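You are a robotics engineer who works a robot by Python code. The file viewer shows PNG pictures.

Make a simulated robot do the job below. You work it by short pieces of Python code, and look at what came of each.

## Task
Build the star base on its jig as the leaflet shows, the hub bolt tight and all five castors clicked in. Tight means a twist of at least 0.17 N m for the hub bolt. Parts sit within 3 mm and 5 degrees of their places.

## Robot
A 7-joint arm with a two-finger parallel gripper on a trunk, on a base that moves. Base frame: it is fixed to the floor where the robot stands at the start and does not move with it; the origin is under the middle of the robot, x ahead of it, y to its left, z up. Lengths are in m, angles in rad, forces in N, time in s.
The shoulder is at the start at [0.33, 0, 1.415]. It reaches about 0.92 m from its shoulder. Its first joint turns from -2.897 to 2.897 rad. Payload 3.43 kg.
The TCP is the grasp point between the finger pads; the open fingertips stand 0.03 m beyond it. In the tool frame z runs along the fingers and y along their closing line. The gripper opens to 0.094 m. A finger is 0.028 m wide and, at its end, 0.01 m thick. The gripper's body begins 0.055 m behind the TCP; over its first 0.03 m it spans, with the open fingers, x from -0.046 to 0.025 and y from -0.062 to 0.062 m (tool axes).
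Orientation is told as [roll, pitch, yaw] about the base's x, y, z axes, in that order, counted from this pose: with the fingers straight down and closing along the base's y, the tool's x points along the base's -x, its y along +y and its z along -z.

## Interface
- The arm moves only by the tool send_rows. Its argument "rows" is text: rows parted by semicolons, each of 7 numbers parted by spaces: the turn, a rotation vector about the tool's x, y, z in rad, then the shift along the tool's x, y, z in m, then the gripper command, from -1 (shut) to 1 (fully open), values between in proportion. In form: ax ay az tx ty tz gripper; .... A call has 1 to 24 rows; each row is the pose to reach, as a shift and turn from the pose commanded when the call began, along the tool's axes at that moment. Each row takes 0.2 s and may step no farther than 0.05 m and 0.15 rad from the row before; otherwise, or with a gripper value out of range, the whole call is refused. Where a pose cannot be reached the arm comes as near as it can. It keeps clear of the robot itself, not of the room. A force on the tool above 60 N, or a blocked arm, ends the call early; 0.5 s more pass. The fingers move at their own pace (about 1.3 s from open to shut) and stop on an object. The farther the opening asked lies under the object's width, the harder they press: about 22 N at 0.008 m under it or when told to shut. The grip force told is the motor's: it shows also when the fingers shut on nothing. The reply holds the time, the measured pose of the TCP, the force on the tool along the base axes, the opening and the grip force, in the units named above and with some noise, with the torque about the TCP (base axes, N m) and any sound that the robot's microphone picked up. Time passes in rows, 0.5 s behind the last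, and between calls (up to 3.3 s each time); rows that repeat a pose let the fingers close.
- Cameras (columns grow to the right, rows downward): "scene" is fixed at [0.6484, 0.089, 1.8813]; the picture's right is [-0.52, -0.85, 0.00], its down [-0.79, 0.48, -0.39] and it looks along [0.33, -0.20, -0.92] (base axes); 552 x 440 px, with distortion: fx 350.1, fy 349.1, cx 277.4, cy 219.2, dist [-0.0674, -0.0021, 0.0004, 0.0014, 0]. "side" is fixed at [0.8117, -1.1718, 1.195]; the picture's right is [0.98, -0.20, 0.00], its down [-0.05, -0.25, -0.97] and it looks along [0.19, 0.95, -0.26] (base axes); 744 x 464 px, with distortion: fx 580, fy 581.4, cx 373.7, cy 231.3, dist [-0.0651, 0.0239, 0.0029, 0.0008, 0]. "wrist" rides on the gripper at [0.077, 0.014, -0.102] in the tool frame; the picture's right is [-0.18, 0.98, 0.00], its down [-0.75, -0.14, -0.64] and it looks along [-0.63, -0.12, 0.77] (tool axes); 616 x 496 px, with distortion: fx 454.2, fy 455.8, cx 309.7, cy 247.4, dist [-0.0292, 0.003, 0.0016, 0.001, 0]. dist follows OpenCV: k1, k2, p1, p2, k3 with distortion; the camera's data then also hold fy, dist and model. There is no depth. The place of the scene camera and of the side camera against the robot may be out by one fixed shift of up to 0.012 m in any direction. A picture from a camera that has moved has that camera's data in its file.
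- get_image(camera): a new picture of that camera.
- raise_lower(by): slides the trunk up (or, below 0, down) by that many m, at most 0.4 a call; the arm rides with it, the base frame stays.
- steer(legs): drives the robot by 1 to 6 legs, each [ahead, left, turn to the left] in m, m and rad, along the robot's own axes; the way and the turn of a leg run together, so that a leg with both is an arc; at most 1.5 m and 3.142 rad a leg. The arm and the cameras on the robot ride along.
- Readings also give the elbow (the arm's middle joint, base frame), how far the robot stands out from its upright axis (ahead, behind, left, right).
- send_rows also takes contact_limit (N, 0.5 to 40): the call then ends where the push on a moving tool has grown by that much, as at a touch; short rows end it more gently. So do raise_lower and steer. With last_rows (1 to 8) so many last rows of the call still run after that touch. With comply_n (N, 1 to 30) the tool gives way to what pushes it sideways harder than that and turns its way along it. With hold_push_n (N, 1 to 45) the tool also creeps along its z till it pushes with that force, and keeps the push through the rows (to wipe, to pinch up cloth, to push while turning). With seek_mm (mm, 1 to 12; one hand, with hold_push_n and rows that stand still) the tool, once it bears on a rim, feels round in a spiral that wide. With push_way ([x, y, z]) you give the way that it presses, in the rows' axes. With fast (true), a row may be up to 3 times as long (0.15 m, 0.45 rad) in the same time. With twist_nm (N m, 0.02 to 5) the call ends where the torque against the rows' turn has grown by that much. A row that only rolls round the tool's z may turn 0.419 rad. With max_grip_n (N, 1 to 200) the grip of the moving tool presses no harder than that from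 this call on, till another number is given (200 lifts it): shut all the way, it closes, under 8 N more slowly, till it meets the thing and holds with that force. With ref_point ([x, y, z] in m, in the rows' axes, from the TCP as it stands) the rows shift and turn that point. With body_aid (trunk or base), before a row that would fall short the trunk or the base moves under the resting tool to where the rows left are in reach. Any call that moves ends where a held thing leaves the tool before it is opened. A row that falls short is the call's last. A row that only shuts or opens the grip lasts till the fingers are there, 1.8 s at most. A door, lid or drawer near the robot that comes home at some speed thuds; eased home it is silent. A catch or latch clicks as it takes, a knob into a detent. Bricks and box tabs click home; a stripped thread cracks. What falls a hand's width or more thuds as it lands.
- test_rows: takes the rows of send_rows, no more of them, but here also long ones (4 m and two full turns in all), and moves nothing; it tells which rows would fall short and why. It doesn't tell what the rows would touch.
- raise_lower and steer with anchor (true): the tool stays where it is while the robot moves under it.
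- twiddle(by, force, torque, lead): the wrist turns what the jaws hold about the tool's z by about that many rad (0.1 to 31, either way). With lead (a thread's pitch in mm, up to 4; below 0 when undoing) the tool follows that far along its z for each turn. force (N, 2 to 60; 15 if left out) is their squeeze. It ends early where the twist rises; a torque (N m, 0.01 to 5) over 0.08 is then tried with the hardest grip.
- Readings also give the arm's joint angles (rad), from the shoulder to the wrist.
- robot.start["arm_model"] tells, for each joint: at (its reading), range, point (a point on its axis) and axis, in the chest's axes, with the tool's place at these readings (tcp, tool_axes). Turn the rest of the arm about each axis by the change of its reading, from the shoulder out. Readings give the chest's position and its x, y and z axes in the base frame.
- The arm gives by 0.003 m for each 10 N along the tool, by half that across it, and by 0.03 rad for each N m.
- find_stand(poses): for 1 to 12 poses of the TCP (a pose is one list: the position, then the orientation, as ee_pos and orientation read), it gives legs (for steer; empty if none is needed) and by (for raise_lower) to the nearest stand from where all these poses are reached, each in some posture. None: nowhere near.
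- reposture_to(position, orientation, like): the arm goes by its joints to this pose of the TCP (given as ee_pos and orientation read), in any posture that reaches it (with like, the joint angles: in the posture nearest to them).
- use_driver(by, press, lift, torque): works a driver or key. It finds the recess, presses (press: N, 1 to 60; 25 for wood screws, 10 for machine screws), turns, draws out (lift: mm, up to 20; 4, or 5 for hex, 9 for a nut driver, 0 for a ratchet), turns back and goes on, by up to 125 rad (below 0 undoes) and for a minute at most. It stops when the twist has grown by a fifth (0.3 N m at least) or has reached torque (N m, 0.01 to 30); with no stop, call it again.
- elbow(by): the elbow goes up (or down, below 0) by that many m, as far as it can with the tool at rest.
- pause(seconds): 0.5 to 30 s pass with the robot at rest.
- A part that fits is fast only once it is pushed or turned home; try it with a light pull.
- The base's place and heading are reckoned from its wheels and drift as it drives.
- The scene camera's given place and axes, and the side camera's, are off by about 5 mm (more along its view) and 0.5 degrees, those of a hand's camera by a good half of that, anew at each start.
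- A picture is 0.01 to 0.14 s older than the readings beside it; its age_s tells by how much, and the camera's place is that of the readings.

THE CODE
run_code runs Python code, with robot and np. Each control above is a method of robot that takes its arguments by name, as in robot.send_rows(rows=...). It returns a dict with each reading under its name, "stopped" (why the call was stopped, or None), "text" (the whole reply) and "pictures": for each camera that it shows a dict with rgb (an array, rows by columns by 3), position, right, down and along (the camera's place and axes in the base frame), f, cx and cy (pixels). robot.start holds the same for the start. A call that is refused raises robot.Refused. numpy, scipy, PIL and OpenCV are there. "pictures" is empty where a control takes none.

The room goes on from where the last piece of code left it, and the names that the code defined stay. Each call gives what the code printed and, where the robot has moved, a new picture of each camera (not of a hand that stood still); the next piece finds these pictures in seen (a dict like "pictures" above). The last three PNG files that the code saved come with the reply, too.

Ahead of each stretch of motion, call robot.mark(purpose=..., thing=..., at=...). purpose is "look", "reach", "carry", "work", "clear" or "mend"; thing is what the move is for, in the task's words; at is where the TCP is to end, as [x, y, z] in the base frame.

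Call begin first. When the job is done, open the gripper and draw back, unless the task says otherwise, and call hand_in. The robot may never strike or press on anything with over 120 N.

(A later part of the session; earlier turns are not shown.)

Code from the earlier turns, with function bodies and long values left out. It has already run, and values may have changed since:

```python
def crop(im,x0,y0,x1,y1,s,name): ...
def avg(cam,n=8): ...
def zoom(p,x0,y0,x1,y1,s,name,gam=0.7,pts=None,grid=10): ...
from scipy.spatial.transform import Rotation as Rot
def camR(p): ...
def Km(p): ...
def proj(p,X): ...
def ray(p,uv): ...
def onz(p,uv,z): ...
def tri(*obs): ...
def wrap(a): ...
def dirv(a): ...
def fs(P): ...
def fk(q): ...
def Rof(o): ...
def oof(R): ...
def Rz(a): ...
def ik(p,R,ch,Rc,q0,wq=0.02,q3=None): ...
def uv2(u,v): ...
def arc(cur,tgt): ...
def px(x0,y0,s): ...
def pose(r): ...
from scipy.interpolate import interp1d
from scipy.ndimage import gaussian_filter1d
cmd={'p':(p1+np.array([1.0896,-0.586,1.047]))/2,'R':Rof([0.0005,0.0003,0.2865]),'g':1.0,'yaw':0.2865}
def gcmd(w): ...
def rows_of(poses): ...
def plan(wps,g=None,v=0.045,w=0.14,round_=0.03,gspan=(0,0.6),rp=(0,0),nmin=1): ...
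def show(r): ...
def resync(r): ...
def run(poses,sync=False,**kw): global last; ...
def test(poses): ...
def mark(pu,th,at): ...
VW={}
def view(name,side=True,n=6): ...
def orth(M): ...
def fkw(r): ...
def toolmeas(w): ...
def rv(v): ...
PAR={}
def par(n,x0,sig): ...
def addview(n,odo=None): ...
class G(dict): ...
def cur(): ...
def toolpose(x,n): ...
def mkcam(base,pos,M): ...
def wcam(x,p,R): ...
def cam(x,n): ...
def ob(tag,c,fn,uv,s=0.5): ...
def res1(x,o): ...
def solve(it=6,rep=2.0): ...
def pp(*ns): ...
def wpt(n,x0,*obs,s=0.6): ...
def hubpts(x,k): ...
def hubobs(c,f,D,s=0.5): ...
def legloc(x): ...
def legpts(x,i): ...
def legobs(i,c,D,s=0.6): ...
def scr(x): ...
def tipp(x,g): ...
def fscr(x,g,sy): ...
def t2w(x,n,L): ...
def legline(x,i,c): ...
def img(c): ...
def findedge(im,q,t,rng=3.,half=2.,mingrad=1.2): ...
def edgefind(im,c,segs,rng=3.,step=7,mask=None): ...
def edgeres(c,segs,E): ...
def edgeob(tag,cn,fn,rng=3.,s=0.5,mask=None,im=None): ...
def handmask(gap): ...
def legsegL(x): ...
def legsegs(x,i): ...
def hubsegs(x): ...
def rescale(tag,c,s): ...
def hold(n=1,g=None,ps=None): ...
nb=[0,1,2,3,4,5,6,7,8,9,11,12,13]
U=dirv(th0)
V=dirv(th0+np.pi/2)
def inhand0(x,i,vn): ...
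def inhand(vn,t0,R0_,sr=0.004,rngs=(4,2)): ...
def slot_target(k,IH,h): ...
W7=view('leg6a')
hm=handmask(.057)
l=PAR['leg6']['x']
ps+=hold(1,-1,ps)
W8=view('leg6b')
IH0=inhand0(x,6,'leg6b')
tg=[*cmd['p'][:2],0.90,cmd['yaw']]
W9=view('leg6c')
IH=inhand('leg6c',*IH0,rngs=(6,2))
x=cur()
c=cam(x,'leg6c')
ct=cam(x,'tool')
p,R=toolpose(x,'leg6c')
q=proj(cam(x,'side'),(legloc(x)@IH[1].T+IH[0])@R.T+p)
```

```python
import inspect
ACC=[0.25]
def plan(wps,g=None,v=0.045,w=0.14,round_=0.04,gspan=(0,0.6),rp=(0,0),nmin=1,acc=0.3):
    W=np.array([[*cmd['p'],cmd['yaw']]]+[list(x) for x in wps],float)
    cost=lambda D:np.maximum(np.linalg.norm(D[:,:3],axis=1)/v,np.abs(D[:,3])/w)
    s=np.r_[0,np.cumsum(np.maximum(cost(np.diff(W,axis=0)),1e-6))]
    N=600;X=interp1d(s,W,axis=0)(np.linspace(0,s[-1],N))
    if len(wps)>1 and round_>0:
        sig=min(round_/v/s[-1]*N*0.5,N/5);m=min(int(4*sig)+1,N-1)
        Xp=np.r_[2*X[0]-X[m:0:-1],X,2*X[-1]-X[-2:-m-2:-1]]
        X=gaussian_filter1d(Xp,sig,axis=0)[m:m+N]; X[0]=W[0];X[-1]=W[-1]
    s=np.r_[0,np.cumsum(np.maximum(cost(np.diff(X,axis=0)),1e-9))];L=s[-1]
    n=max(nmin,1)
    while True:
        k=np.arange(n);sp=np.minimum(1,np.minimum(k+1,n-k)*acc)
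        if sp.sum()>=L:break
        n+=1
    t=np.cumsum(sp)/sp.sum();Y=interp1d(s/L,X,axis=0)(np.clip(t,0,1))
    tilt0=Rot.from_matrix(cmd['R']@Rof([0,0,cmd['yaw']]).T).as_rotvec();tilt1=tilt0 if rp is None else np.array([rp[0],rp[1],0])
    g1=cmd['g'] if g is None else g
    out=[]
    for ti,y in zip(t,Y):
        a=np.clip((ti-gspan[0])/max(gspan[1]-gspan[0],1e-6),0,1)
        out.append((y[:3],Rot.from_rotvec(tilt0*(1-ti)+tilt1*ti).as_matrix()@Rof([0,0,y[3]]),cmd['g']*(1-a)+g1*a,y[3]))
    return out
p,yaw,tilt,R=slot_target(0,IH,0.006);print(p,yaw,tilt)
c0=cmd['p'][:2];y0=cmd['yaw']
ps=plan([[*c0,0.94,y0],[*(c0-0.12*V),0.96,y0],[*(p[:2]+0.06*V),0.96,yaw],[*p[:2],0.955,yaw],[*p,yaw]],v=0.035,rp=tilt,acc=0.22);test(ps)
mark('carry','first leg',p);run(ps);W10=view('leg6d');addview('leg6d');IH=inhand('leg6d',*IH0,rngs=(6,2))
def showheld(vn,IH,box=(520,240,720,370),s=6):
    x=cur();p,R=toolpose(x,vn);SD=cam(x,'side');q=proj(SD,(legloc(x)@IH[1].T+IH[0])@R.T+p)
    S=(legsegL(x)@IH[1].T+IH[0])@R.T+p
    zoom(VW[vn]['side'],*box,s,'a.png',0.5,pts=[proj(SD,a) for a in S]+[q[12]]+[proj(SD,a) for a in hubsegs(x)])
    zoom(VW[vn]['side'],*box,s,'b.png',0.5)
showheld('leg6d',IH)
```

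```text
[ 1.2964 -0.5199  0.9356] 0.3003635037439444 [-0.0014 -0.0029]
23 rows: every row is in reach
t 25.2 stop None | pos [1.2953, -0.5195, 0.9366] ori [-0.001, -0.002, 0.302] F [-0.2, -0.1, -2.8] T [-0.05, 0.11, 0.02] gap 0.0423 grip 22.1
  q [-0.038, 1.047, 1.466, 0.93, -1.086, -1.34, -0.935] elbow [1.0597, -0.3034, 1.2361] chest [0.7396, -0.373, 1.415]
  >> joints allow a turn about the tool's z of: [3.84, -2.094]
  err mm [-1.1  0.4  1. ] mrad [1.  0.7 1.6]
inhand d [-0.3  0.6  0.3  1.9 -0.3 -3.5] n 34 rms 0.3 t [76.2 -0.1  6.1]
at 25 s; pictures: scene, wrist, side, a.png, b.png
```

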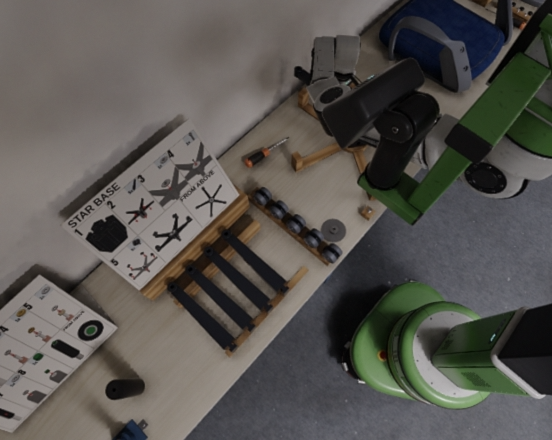

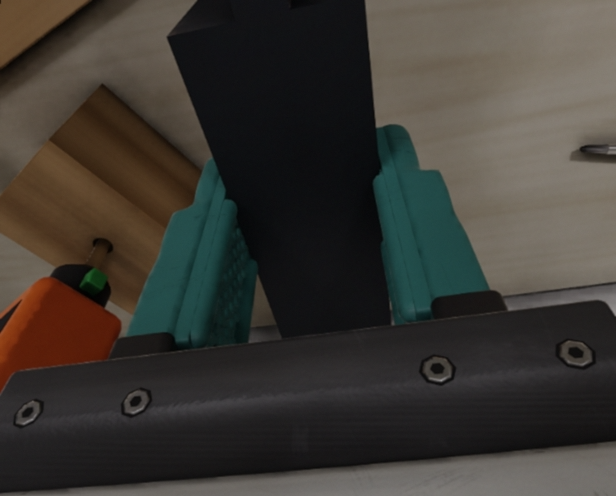

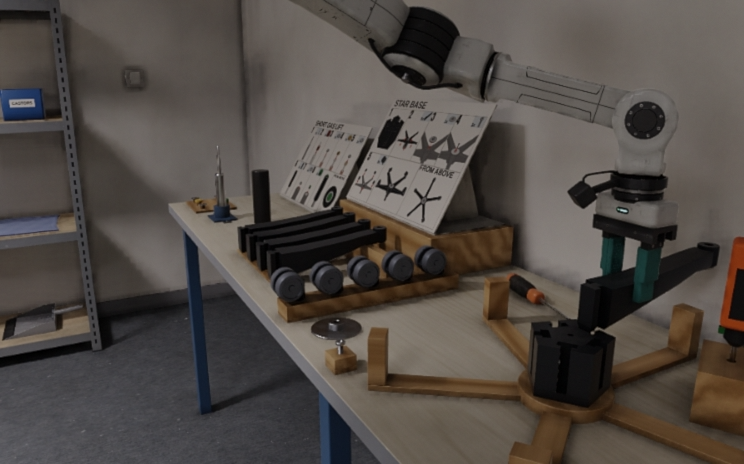

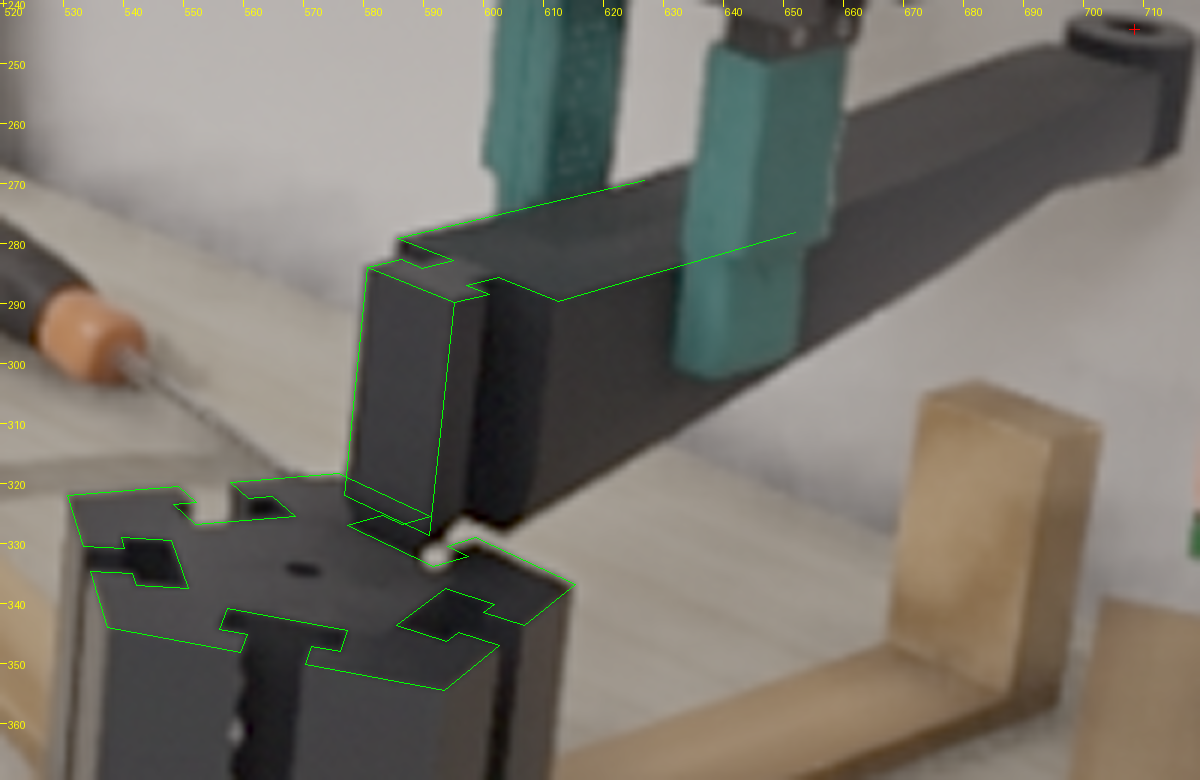

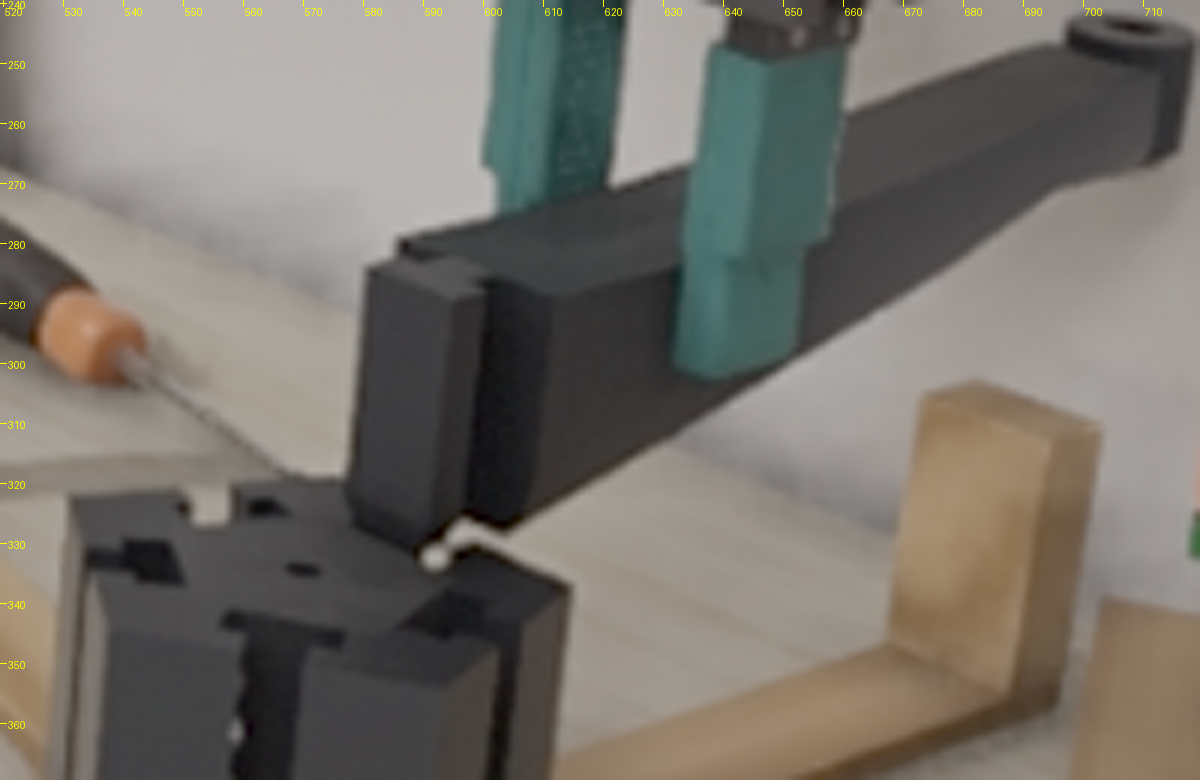

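```python
def addheld(vn,IH,segidx,tip=None,rng=2):
    par('ih_'+vn,np.zeros(6),[.0002,.0002,.0004,.002,.003,.002])
    def T(x,L):
        d=x['ih_'+vn];p,R=toolpose(x,vn);return (L@(rv(d[3:])@IH[1]).T+IH[0]+d[:3])@R.T+p
    E=edgeob('held_'+vn,'side',lambda x:T(x,legsegL(x)[segidx]),rng=rng,s=0.5,im=VW[vn]['side']['f32'])
    if tip: ob('heldtip_'+vn,'side',lambda x:T(x,legloc(x)[12]),tip,0.5)
    return T
T=addheld('leg6d',IH,[4,9,11,13],px(520,240,6)(1130,27))
f=px(520,240,6);ob('fscr_leg6d','side',lambda x:t2w(x,'leg6d',fscr(x,.0423,-1)),[f(798,36),f(843,27)],0.5)
def hubvert(x): return np.array([hubpts(x,k)[8:10] for k in(1,2,3,4)])
edgeob('ehub','side',hubsegs,rng=1.5,s=0.6);edgeob('ehubv','side',hubvert,rng=1.5,s=0.8)
wpt('drvhole',[1.385,-0.621,0.85],('scene',(342.2,86.3)),('side',(731,360)),('leg6d',(102.5,245.5)),s=0.8)
solve(4,1.7);pp('hub','hubd','side','v_leg6d','ih_leg6d','mount','drvhole')
x=cur();p,yaw,tilt,R=slot_target(0,IH,0.006);pm,Rm=toolpose(x,'leg6d');print(p,(p-pm)*1e3,Rot.from_matrix(R@Rm.T).as_rotvec()*1e3)
```

```text
res eleg6@leg1e None [ 0.2 -0.1  0.3 -0.  -0.   0.  -0.3 -0.2 -0.6 -0.2 -0.   0.3  4.2  0.1  0.1  0.1  0.1 -0.  -0.1 -0.   0.4  0.5]
hub [1198.8 -550.5  869.5  302. ] +- [0.6 0.6 0.7 2.4]
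hubd [45.9  6.3 37.  12.1 26.2 71. ] +- [0.1 0.1 0.2 0.1 0.1 0.7]
side [ 8.5 -0.4 -5.6 -3.  -0.1  5.3] +- [1.5 1.1 1.2 1.1 1.1 1.4]
v_leg6d [-0.   0.1  0.1 -0.1 -0.1  0.1] +- [0.4 0.4 0.4 1.  1.  1. ]
ih_leg6d [-0.  -0.  -0.   0.1 -0.3 -0.2] +- [0.2 0.2 0.4 2.  2.5 1.8]
mount [ 0.6  0.7  1.7  0.5 -3.9  4.5] +- [0.5 0.2 0.7 0.9 1.2 1.8]
drvhole [1383.9 -622.6  850.1] +- [1.  0.7 1.1]
[ 1.2967 -0.52    0.9349] [ 1.9111 -0.6029 -1.5399] [ 1.2054 -0.9177 -0.5932]
at 25 s; pictures: none, as the robot has not moved
```

```python
pt=p+np.array([0.0008,-0.0003,0])
ps=plan([[*pt,yaw],[*pt[:2],pt[2]-0.014,yaw]],v=0.0015,rp=tilt,acc=0.6,round_=0)
mark('work','first leg into its hub slot',ps[-1][0]);run(ps,contact_limit=3.5);W=view('leg6e');addview('leg6e');inhand('leg6e',*IH0,rngs=(6,2));showheld('leg6e',IH)
```

```text
t 27.9 stop None | pos [1.298, -0.5186, 0.9214] ori [-0.006, -0.004, 0.304] F [2.5, -0.7, -2.3] T [-0.08, -0.02, 0.02] gap 0.0423 grip 21.9
  q [-0.019, 1.028, 1.457, 0.881, -1.075, -1.309, -0.915] elbow [1.0541, -0.3139, 1.2271] chest [0.7397, -0.373, 1.415]
  >> joints allow a turn about the tool's z of: [3.84, -2.094]
  err mm [0.5 1.7 0.5] mrad [-4.5 -3.2  3.1]
inhand d [-0.3  0.6  0.3  1.7 -0.2 -3.4] n 34 rms 0.2 t [76.3 -0.1  6.1]
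at 28 s; pictures: scene, wrist, side, a.png, b.png
```

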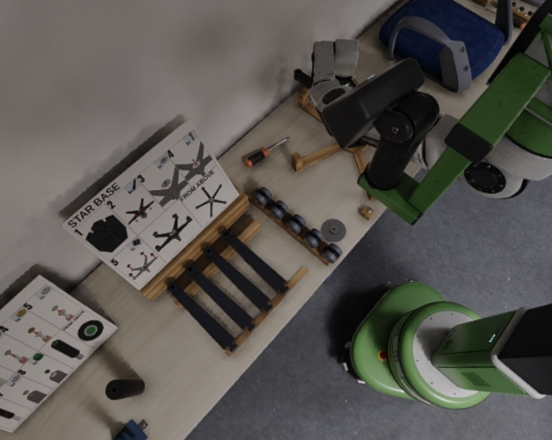

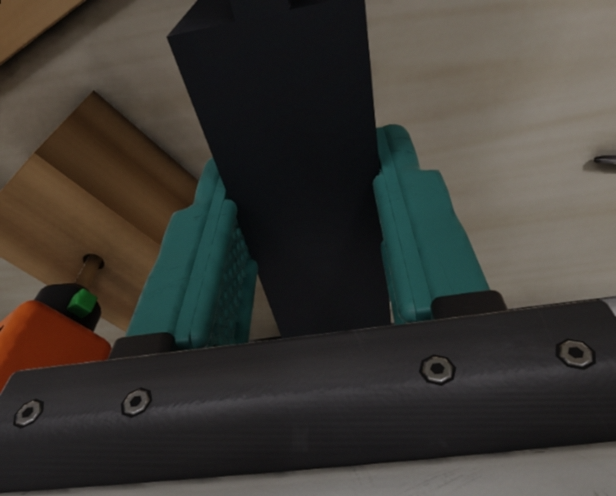

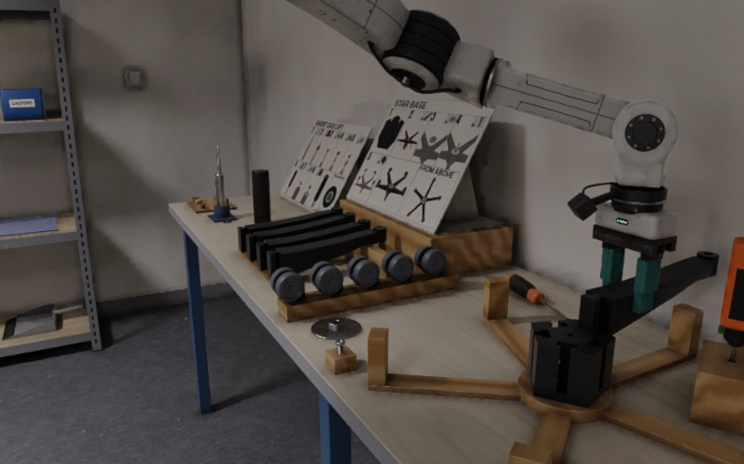

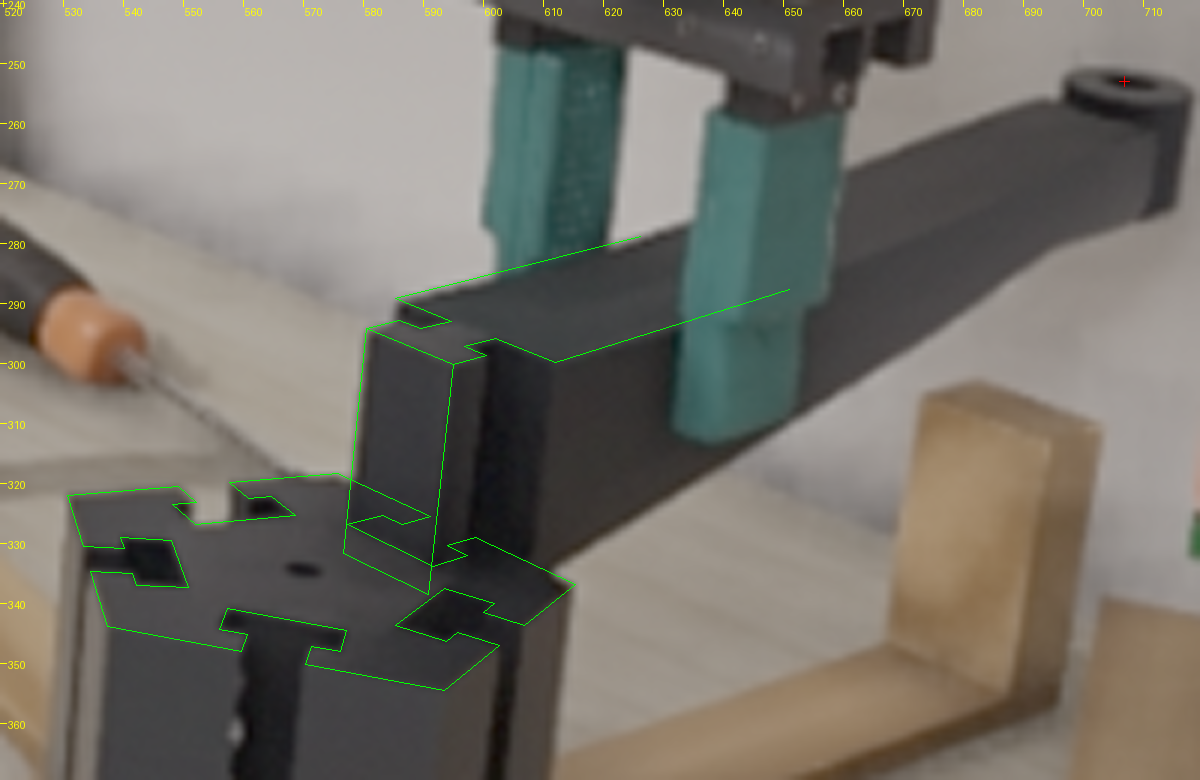

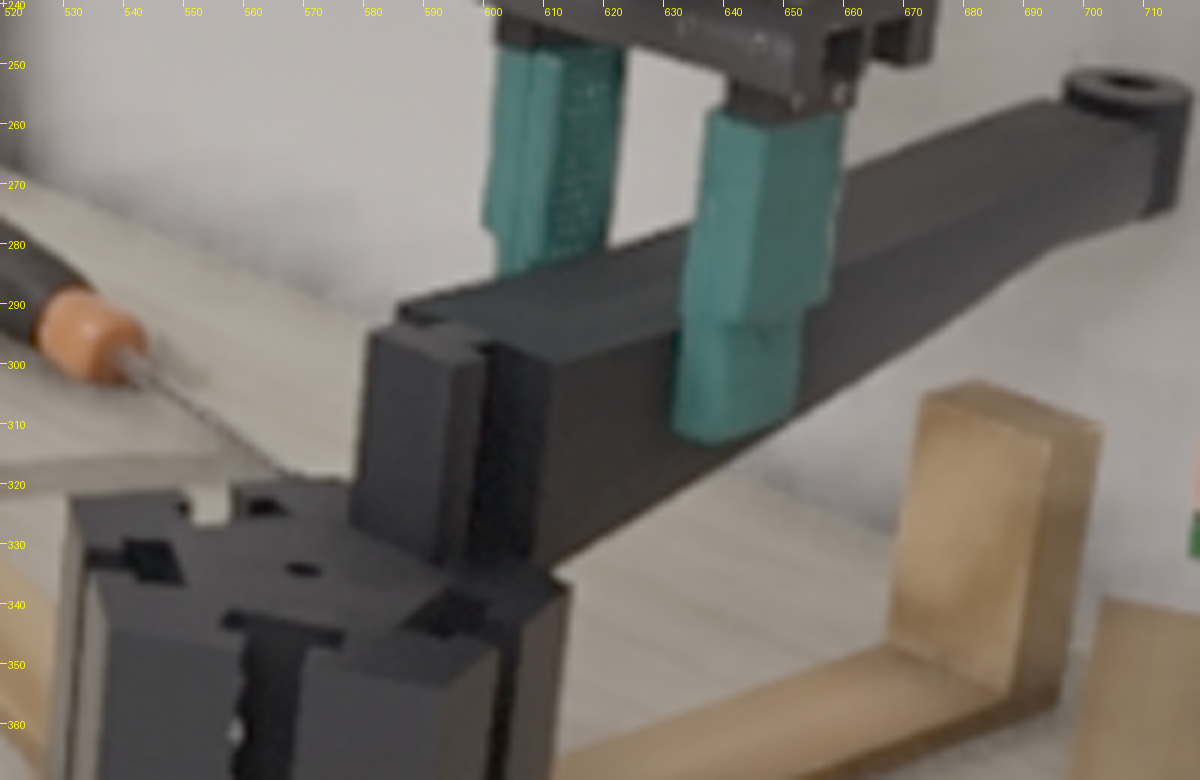

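```python
pt=cmd['p']+np.array([0.0006,-0.0002,0])
ps=plan([[*pt[:2],pt[2]-0.005,yaw],[*pt[:2],0.879,yaw]],v=0.004,rp=tilt+[0.002,0.002],acc=0.5,round_=0)
b=ps[-1];ps+=[(b[0]-[0,0,0.001*i],*b[1:]) for i in range(1,7)]
mark('work','first leg into its hub slot',ps[-1][0]);run(ps,contact_limit=6);W=view('leg6f');addview('leg6f');inhand('leg6f',*IH0,rngs=(6,2));showheld('leg6f',IH,box=(520,265,720,395))
```

```text
t 32.2 stop stopped in row 18: the force on the tool changed by as much as was asked; the commanded pose now lies on the row's line, as far along as the tool got | pos [1.2968, -0.5204, 0.8751] ori [0.002, -0.006, 0.297] F [-0.1, -0.4, -3.8] T [0.01, 0.06, 0.02] gap 0.0423 grip 21.4
  q [0.065, 0.977, 1.419, 0.702, -1.056, -1.215, -0.826] elbow [1.0486, -0.341, 1.2105] chest [0.7396, -0.373, 1.415]
  >> joints allow a turn about the tool's z of: [3.84, -2.269]
  >> stopped in row 18: the force on the tool changed by as much as was asked; the commanded pose now lies on the row's line, as far along as the tool got
  err mm [-1.3  0.1  2.1] mrad [ 1.8 -4.8 -3.9]
inhand d [ 0.4  0.5  0.2  1.  -0.1 -3.9] n 31 rms 0.2 t [76.9 -0.1  6.1]
at 32 s; pictures: scene, wrist, side, a.png, b.png
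```

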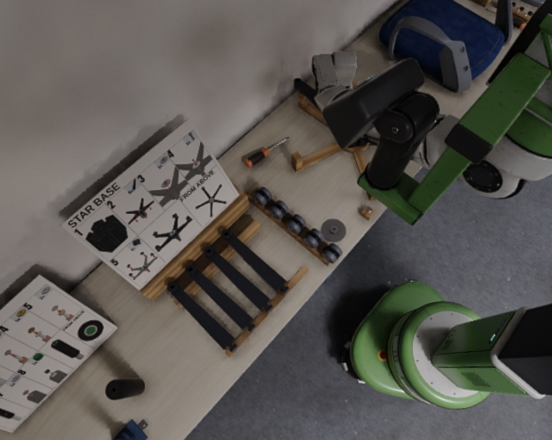

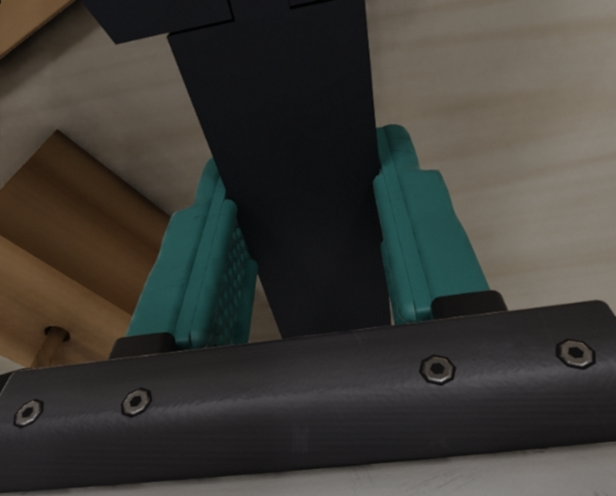

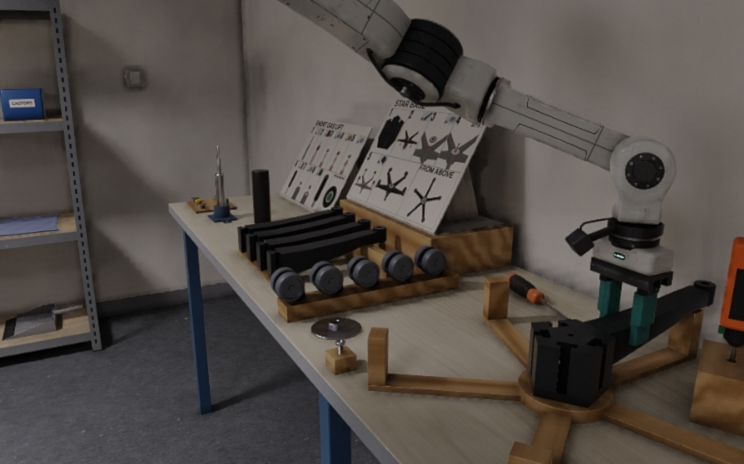

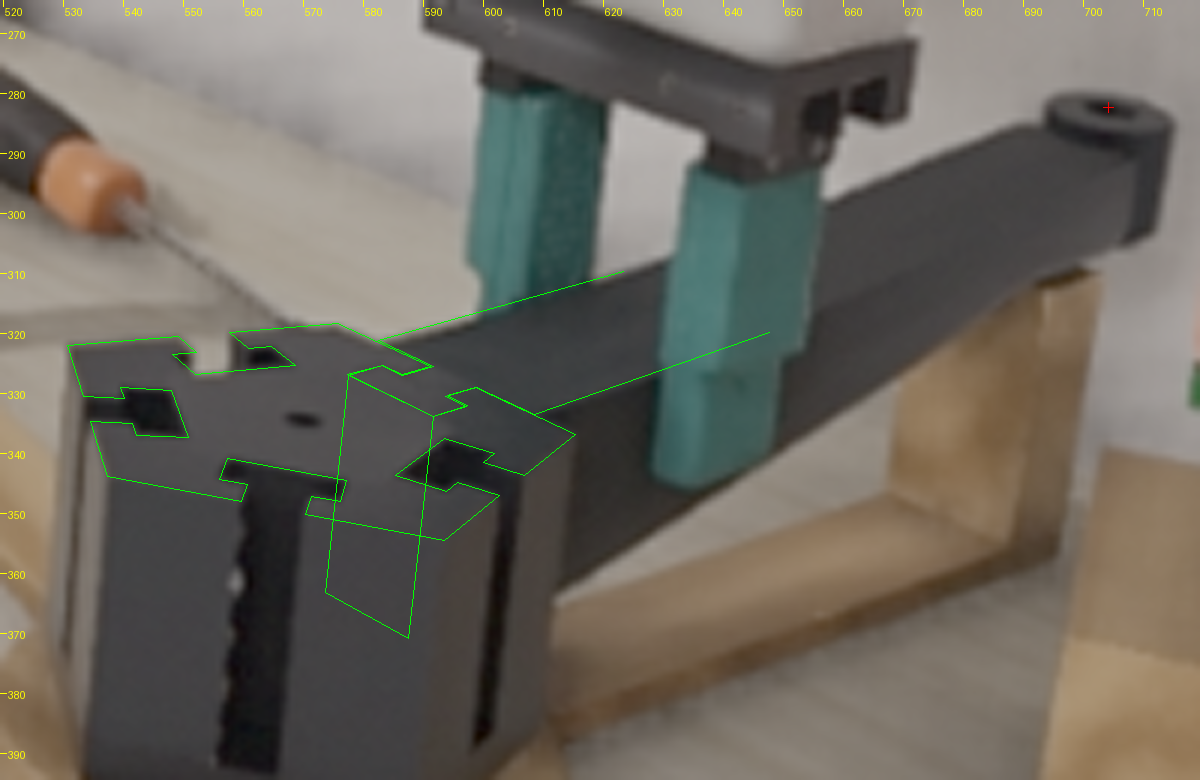

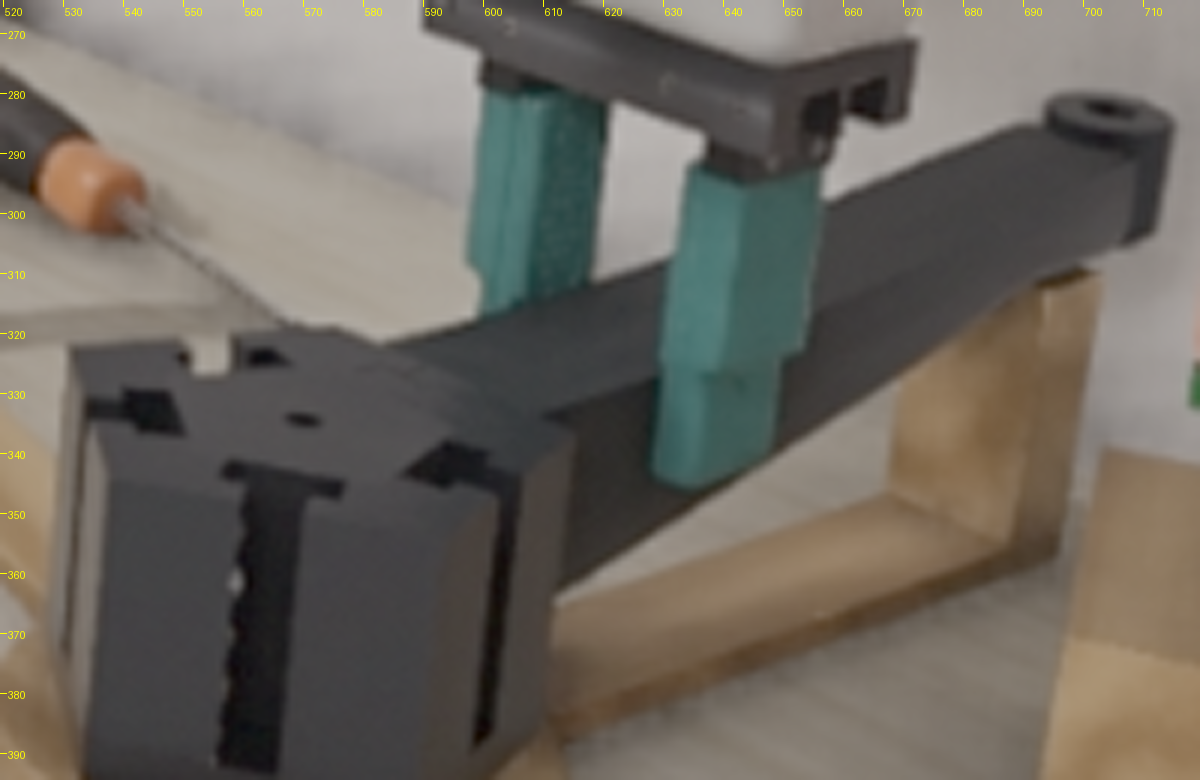

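```python
def unhide(x): return hubsegs(x)[[0,1,7,8]]
par('leg7',PAR['leg2']['x']+[-0.0005,0.0017,-0.003],0.05)
def release(thing,gap=0.057):
    mark('clear',thing,cmd['p']);run(hold(1,gcmd(gap)))
def legpre(i):
    l=PAR['leg%d'%i]['x'];return [*(l[:2]+0.042*dirv(l[2])),0.897,l[2]]
def legfit(vn,ids):
    W=view(vn);addview(vn);hm=handmask(.057)
    for rng in(6,2):
        for i in ids:edgeob('eleg%d'%i,vn,lambda x,i=i:legsegs(x,i)[nb],rng=rng,mask=hm)
        solve(3,2.)
    pp(*['leg%d'%i for i in ids],'v_'+vn,'hub')
    x=cur();c=cam(x,vn);zoom(W,200,0,616,330,2.5,'a.png',0.5,pts=[proj(c,s) for i in ids for s in legsegs(x,i)],grid=20)
release('first leg')
tg=legpre(7);c0=cmd['p'][:2]
ps=plan([[*c0,0.95,cmd['yaw']],[*(np.array(tg[:2])-0.06*V),0.94,tg[3]],tg],v=0.048,acc=0.35);test(ps)
mark('reach','second leg',tg);run(ps);legfit('leg7a',[7,3])
```

```text
t 32.9 stop None | pos [1.2967, -0.5202, 0.8755] ori [0.002, -0.006, 0.297] F [-0.1, -0.2, -0.2] T [0.0, 0.04, -0.02] gap 0.0572 grip 0.1
  q [0.065, 0.977, 1.417, 0.702, -1.056, -1.216, -0.824] elbow [1.0517, -0.3398, 1.2115] chest [0.7395, -0.373, 1.4151]
  >> mean force: [-0.14, 0.0, -0.64]
  >> joints allow a turn about the tool's z of: [3.84, -2.269]
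  err mm [-0.1  0.2  0.4] mrad [0. 0. 0.]
18 rows: every row is in reach
t 37.1 stop None | pos [0.8633, -0.0169, 0.8979] ori [-0.002, 0.002, 0.297] F [0.3, -1.0, 0.0] T [0.01, 0.0, 0.04] gap 0.0572 grip 0.2
  q [-1.775, 1.321, 2.224, 1.637, -1.218, -0.965, -0.072] elbow [0.5994, -0.0458, 1.3013] chest [0.7393, -0.3728, 1.4154]
  >> joints allow a turn about the tool's z of: [2.618, -4.014]
  err mm [-0.5  1.6  0.9] mrad [-2.5  1.3  3.7]
leg7 [823.6 -30.2 288.5] +- [0.4 0.3 2.2]
leg3 [802.2  38.9 299.8] +- [0.5 0.4 2.4]
v_leg7a [-0.3  0.6  0.5  0.2 -0.  -0. ] +- [0.2 0.2 0.2 0.9 1.  0.9]
hub [1198.7 -550.6  869.5  301.9] +- [0.6 0.6 0.7 2.4]
at 37 s; pictures: scene, wrist, side, a.png
```

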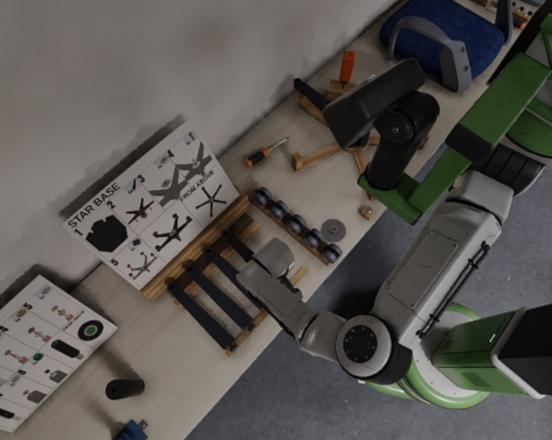

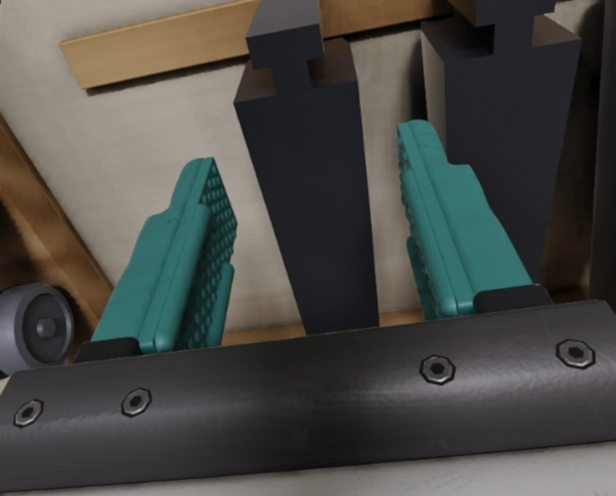

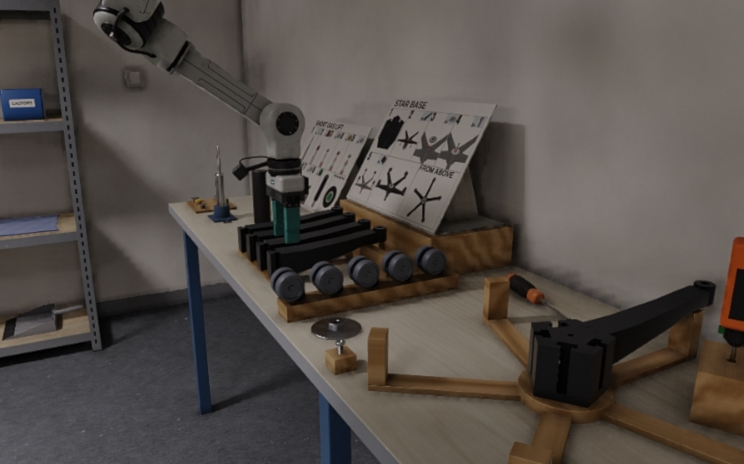

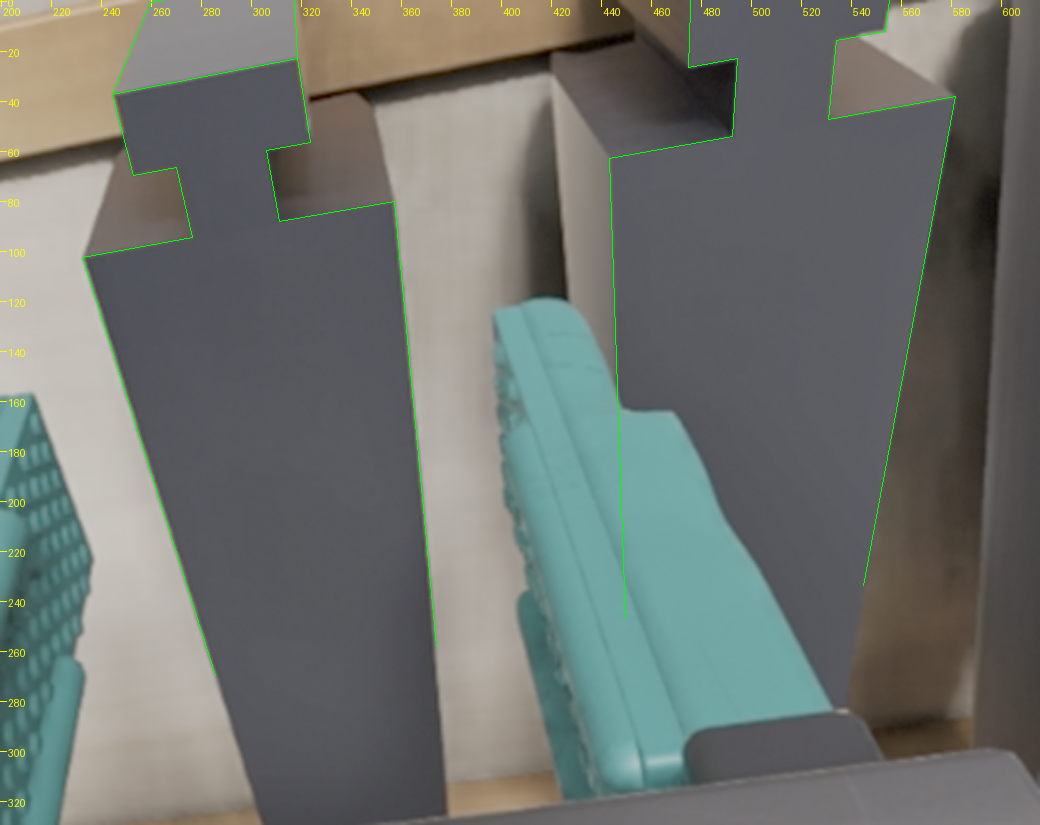

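```python
def debias(vn,k=0.5):
    p,R=toolpose(cur(),vn);cmd['p']=cmd['p']+k*(p-cmd['p'])
def leggrip(i,vn,thing):
    global IH0,IH
    l=PAR['leg%d'%i]['x'];tg=[*(l[:2]+0.0775*dirv(l[2])),0.8510,l[2]]
    ps=plan([tg],v=0.028,acc=0.4);ps+=hold(1,-1,ps);mark('reach',thing,tg);run(ps);view(vn);addview(vn)
    IH0=inhand0(cur(),i,vn);IH=inhand(vn,*IH0,rngs=(8,3,2))
debias('leg7a');leggrip(7,'leg7b','second leg')
def carryplan(k,yawoff=0,mid=None):
    p,yaw,tilt,R=slot_target(k,IH,0.007);yaw+=yawoff
    c0=cmd['p'][:2];y0=cmd['yaw'];u0=c0@U;v0=c0@V
    wp=[[*c0,0.935,y0],[*uv2(u0,v0-0.09),0.96,y0]]+(mid or [])+[[*(p[:2]+0.03*V),0.96,yaw-0.03*np.sign(yaw-y0)],[*p[:2],0.953,yaw],[*p,yaw]]
    return plan(wp,v=0.037,w=0.14,rp=tilt,acc=0.22),p
ps,p=carryplan(1);test(ps)
```

```text
t 39.9 stop None | pos [0.8962, -0.0084, 0.8523] ori [-0.004, 0.005, 0.289] F [0.3, -0.6, 0.6] T [0.01, -0.01, -0.01] gap 0.0419 grip 21.9
  q [-1.67, 1.206, 2.203, 1.443, -1.215, -0.941, -0.014] elbow [0.6403, -0.0469, 1.2613] chest [0.7394, -0.3728, 1.4154]
  >> joints allow a turn about the tool's z of: [3.142, -3.84]
  err mm [-1.7 -0.2  1.3] mrad [-5.3  3.7  0.5]
inhand d [-0.1  0.9 -0.1  0.7 -0.9  1.5] n 39 rms 0.13 t [75.3  0.1  7.1]
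21 rows: every row is in reach
at 40 s; pictures: scene, wrist, side
```

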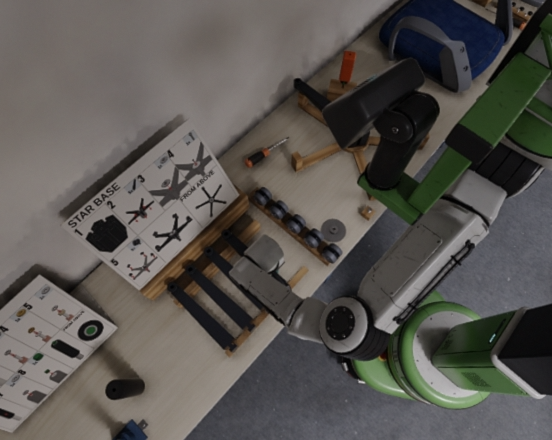

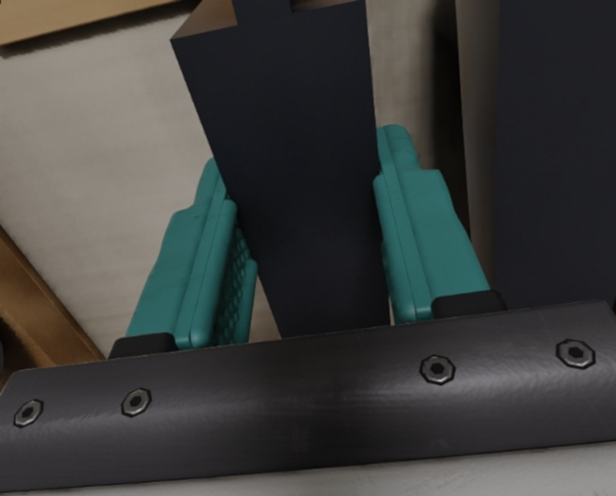

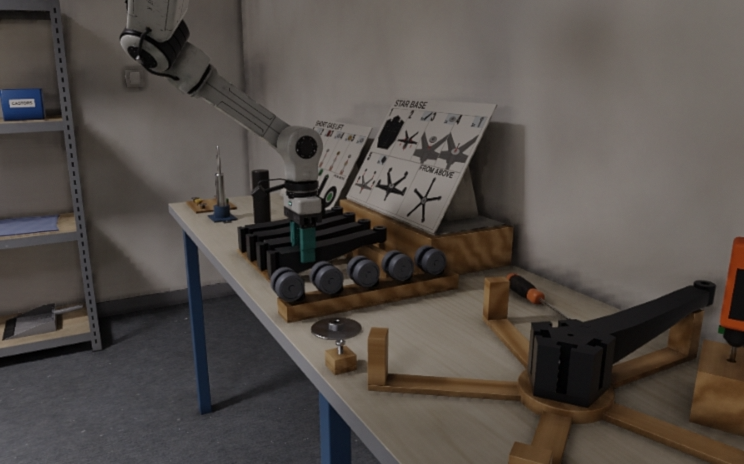

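```python
def tipcheck(ps):
    dl=dd=dw=9
    for p,R,g,y in ps:
        for s in(0,0.09,0.18,0.255):
            X=p+R@(IH[0]+IH[1]@np.array([s,0,-0.015]));u,v=X[:2]@U,X[:2]@V
            a=(1.0946+(X[2]-0.8716)*0.58-u)*0.865;b=-0.40-v
            dl=min(dl,np.hypot(max(a,0),max(b,0))-0.015);dd=min(dd,np.linalg.norm(X[:2]-[1.384,-0.6226])-0.05);dw=min(dw,1.31-u-0.015)
    print('clear: leaflet %.3f driver %.3f wall %.3f'%(dl,dd,dw));return min(dl,dd,dw)>0.025
if tipcheck(ps):
    mark('carry','second leg',p);run(ps);view('leg7c');addview('leg7c');IH=inhand('leg7c',*IH0,rngs=(8,3,2));showheld('leg7c',IH,box=(450,215,650,365))
```

```text
clear: leaflet 0.020 driver 0.159 wall 0.211
at 40 s; pictures: none, as the robot has not moved
```

```python
if tipcheck(ps[2:]):
    mark('carry','second leg',p);run(ps);view('leg7c');addview('leg7c');IH=inhand('leg7c',*IH0,rngs=(8,3,2));showheld('leg7c',IH,box=(450,215,650,365))
```

```text
clear: leaflet 0.040 driver 0.159 wall 0.211
t 44.5 stop None | pos [1.2005, -0.4505, 0.9371] ori [-0.003, 0.01, 1.561] F [0.2, -0.5, -3.4] T [-0.12, -0.01, 0.0] gap 0.0419 grip 22.0
  q [-0.466, 0.792, 1.431, 1.475, -0.789, -1.593, -2.211] elbow [0.9595, -0.2175, 1.1619] chest [0.7396, -0.373, 1.4153]
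  >> joints allow a turn about the tool's z of: [5.411, -1.222]
  err mm [ 0.6 -1.6  0.9] mrad [-3.7 -0.7  0.6]
inhand d [-0.1  0.9 -0.1  0.5 -0.4  2.3] n 37 rms 0.25 t [75.2  0.1  7.1]
at 44 s; pictures: scene, wrist, side, a.png, b.png
```

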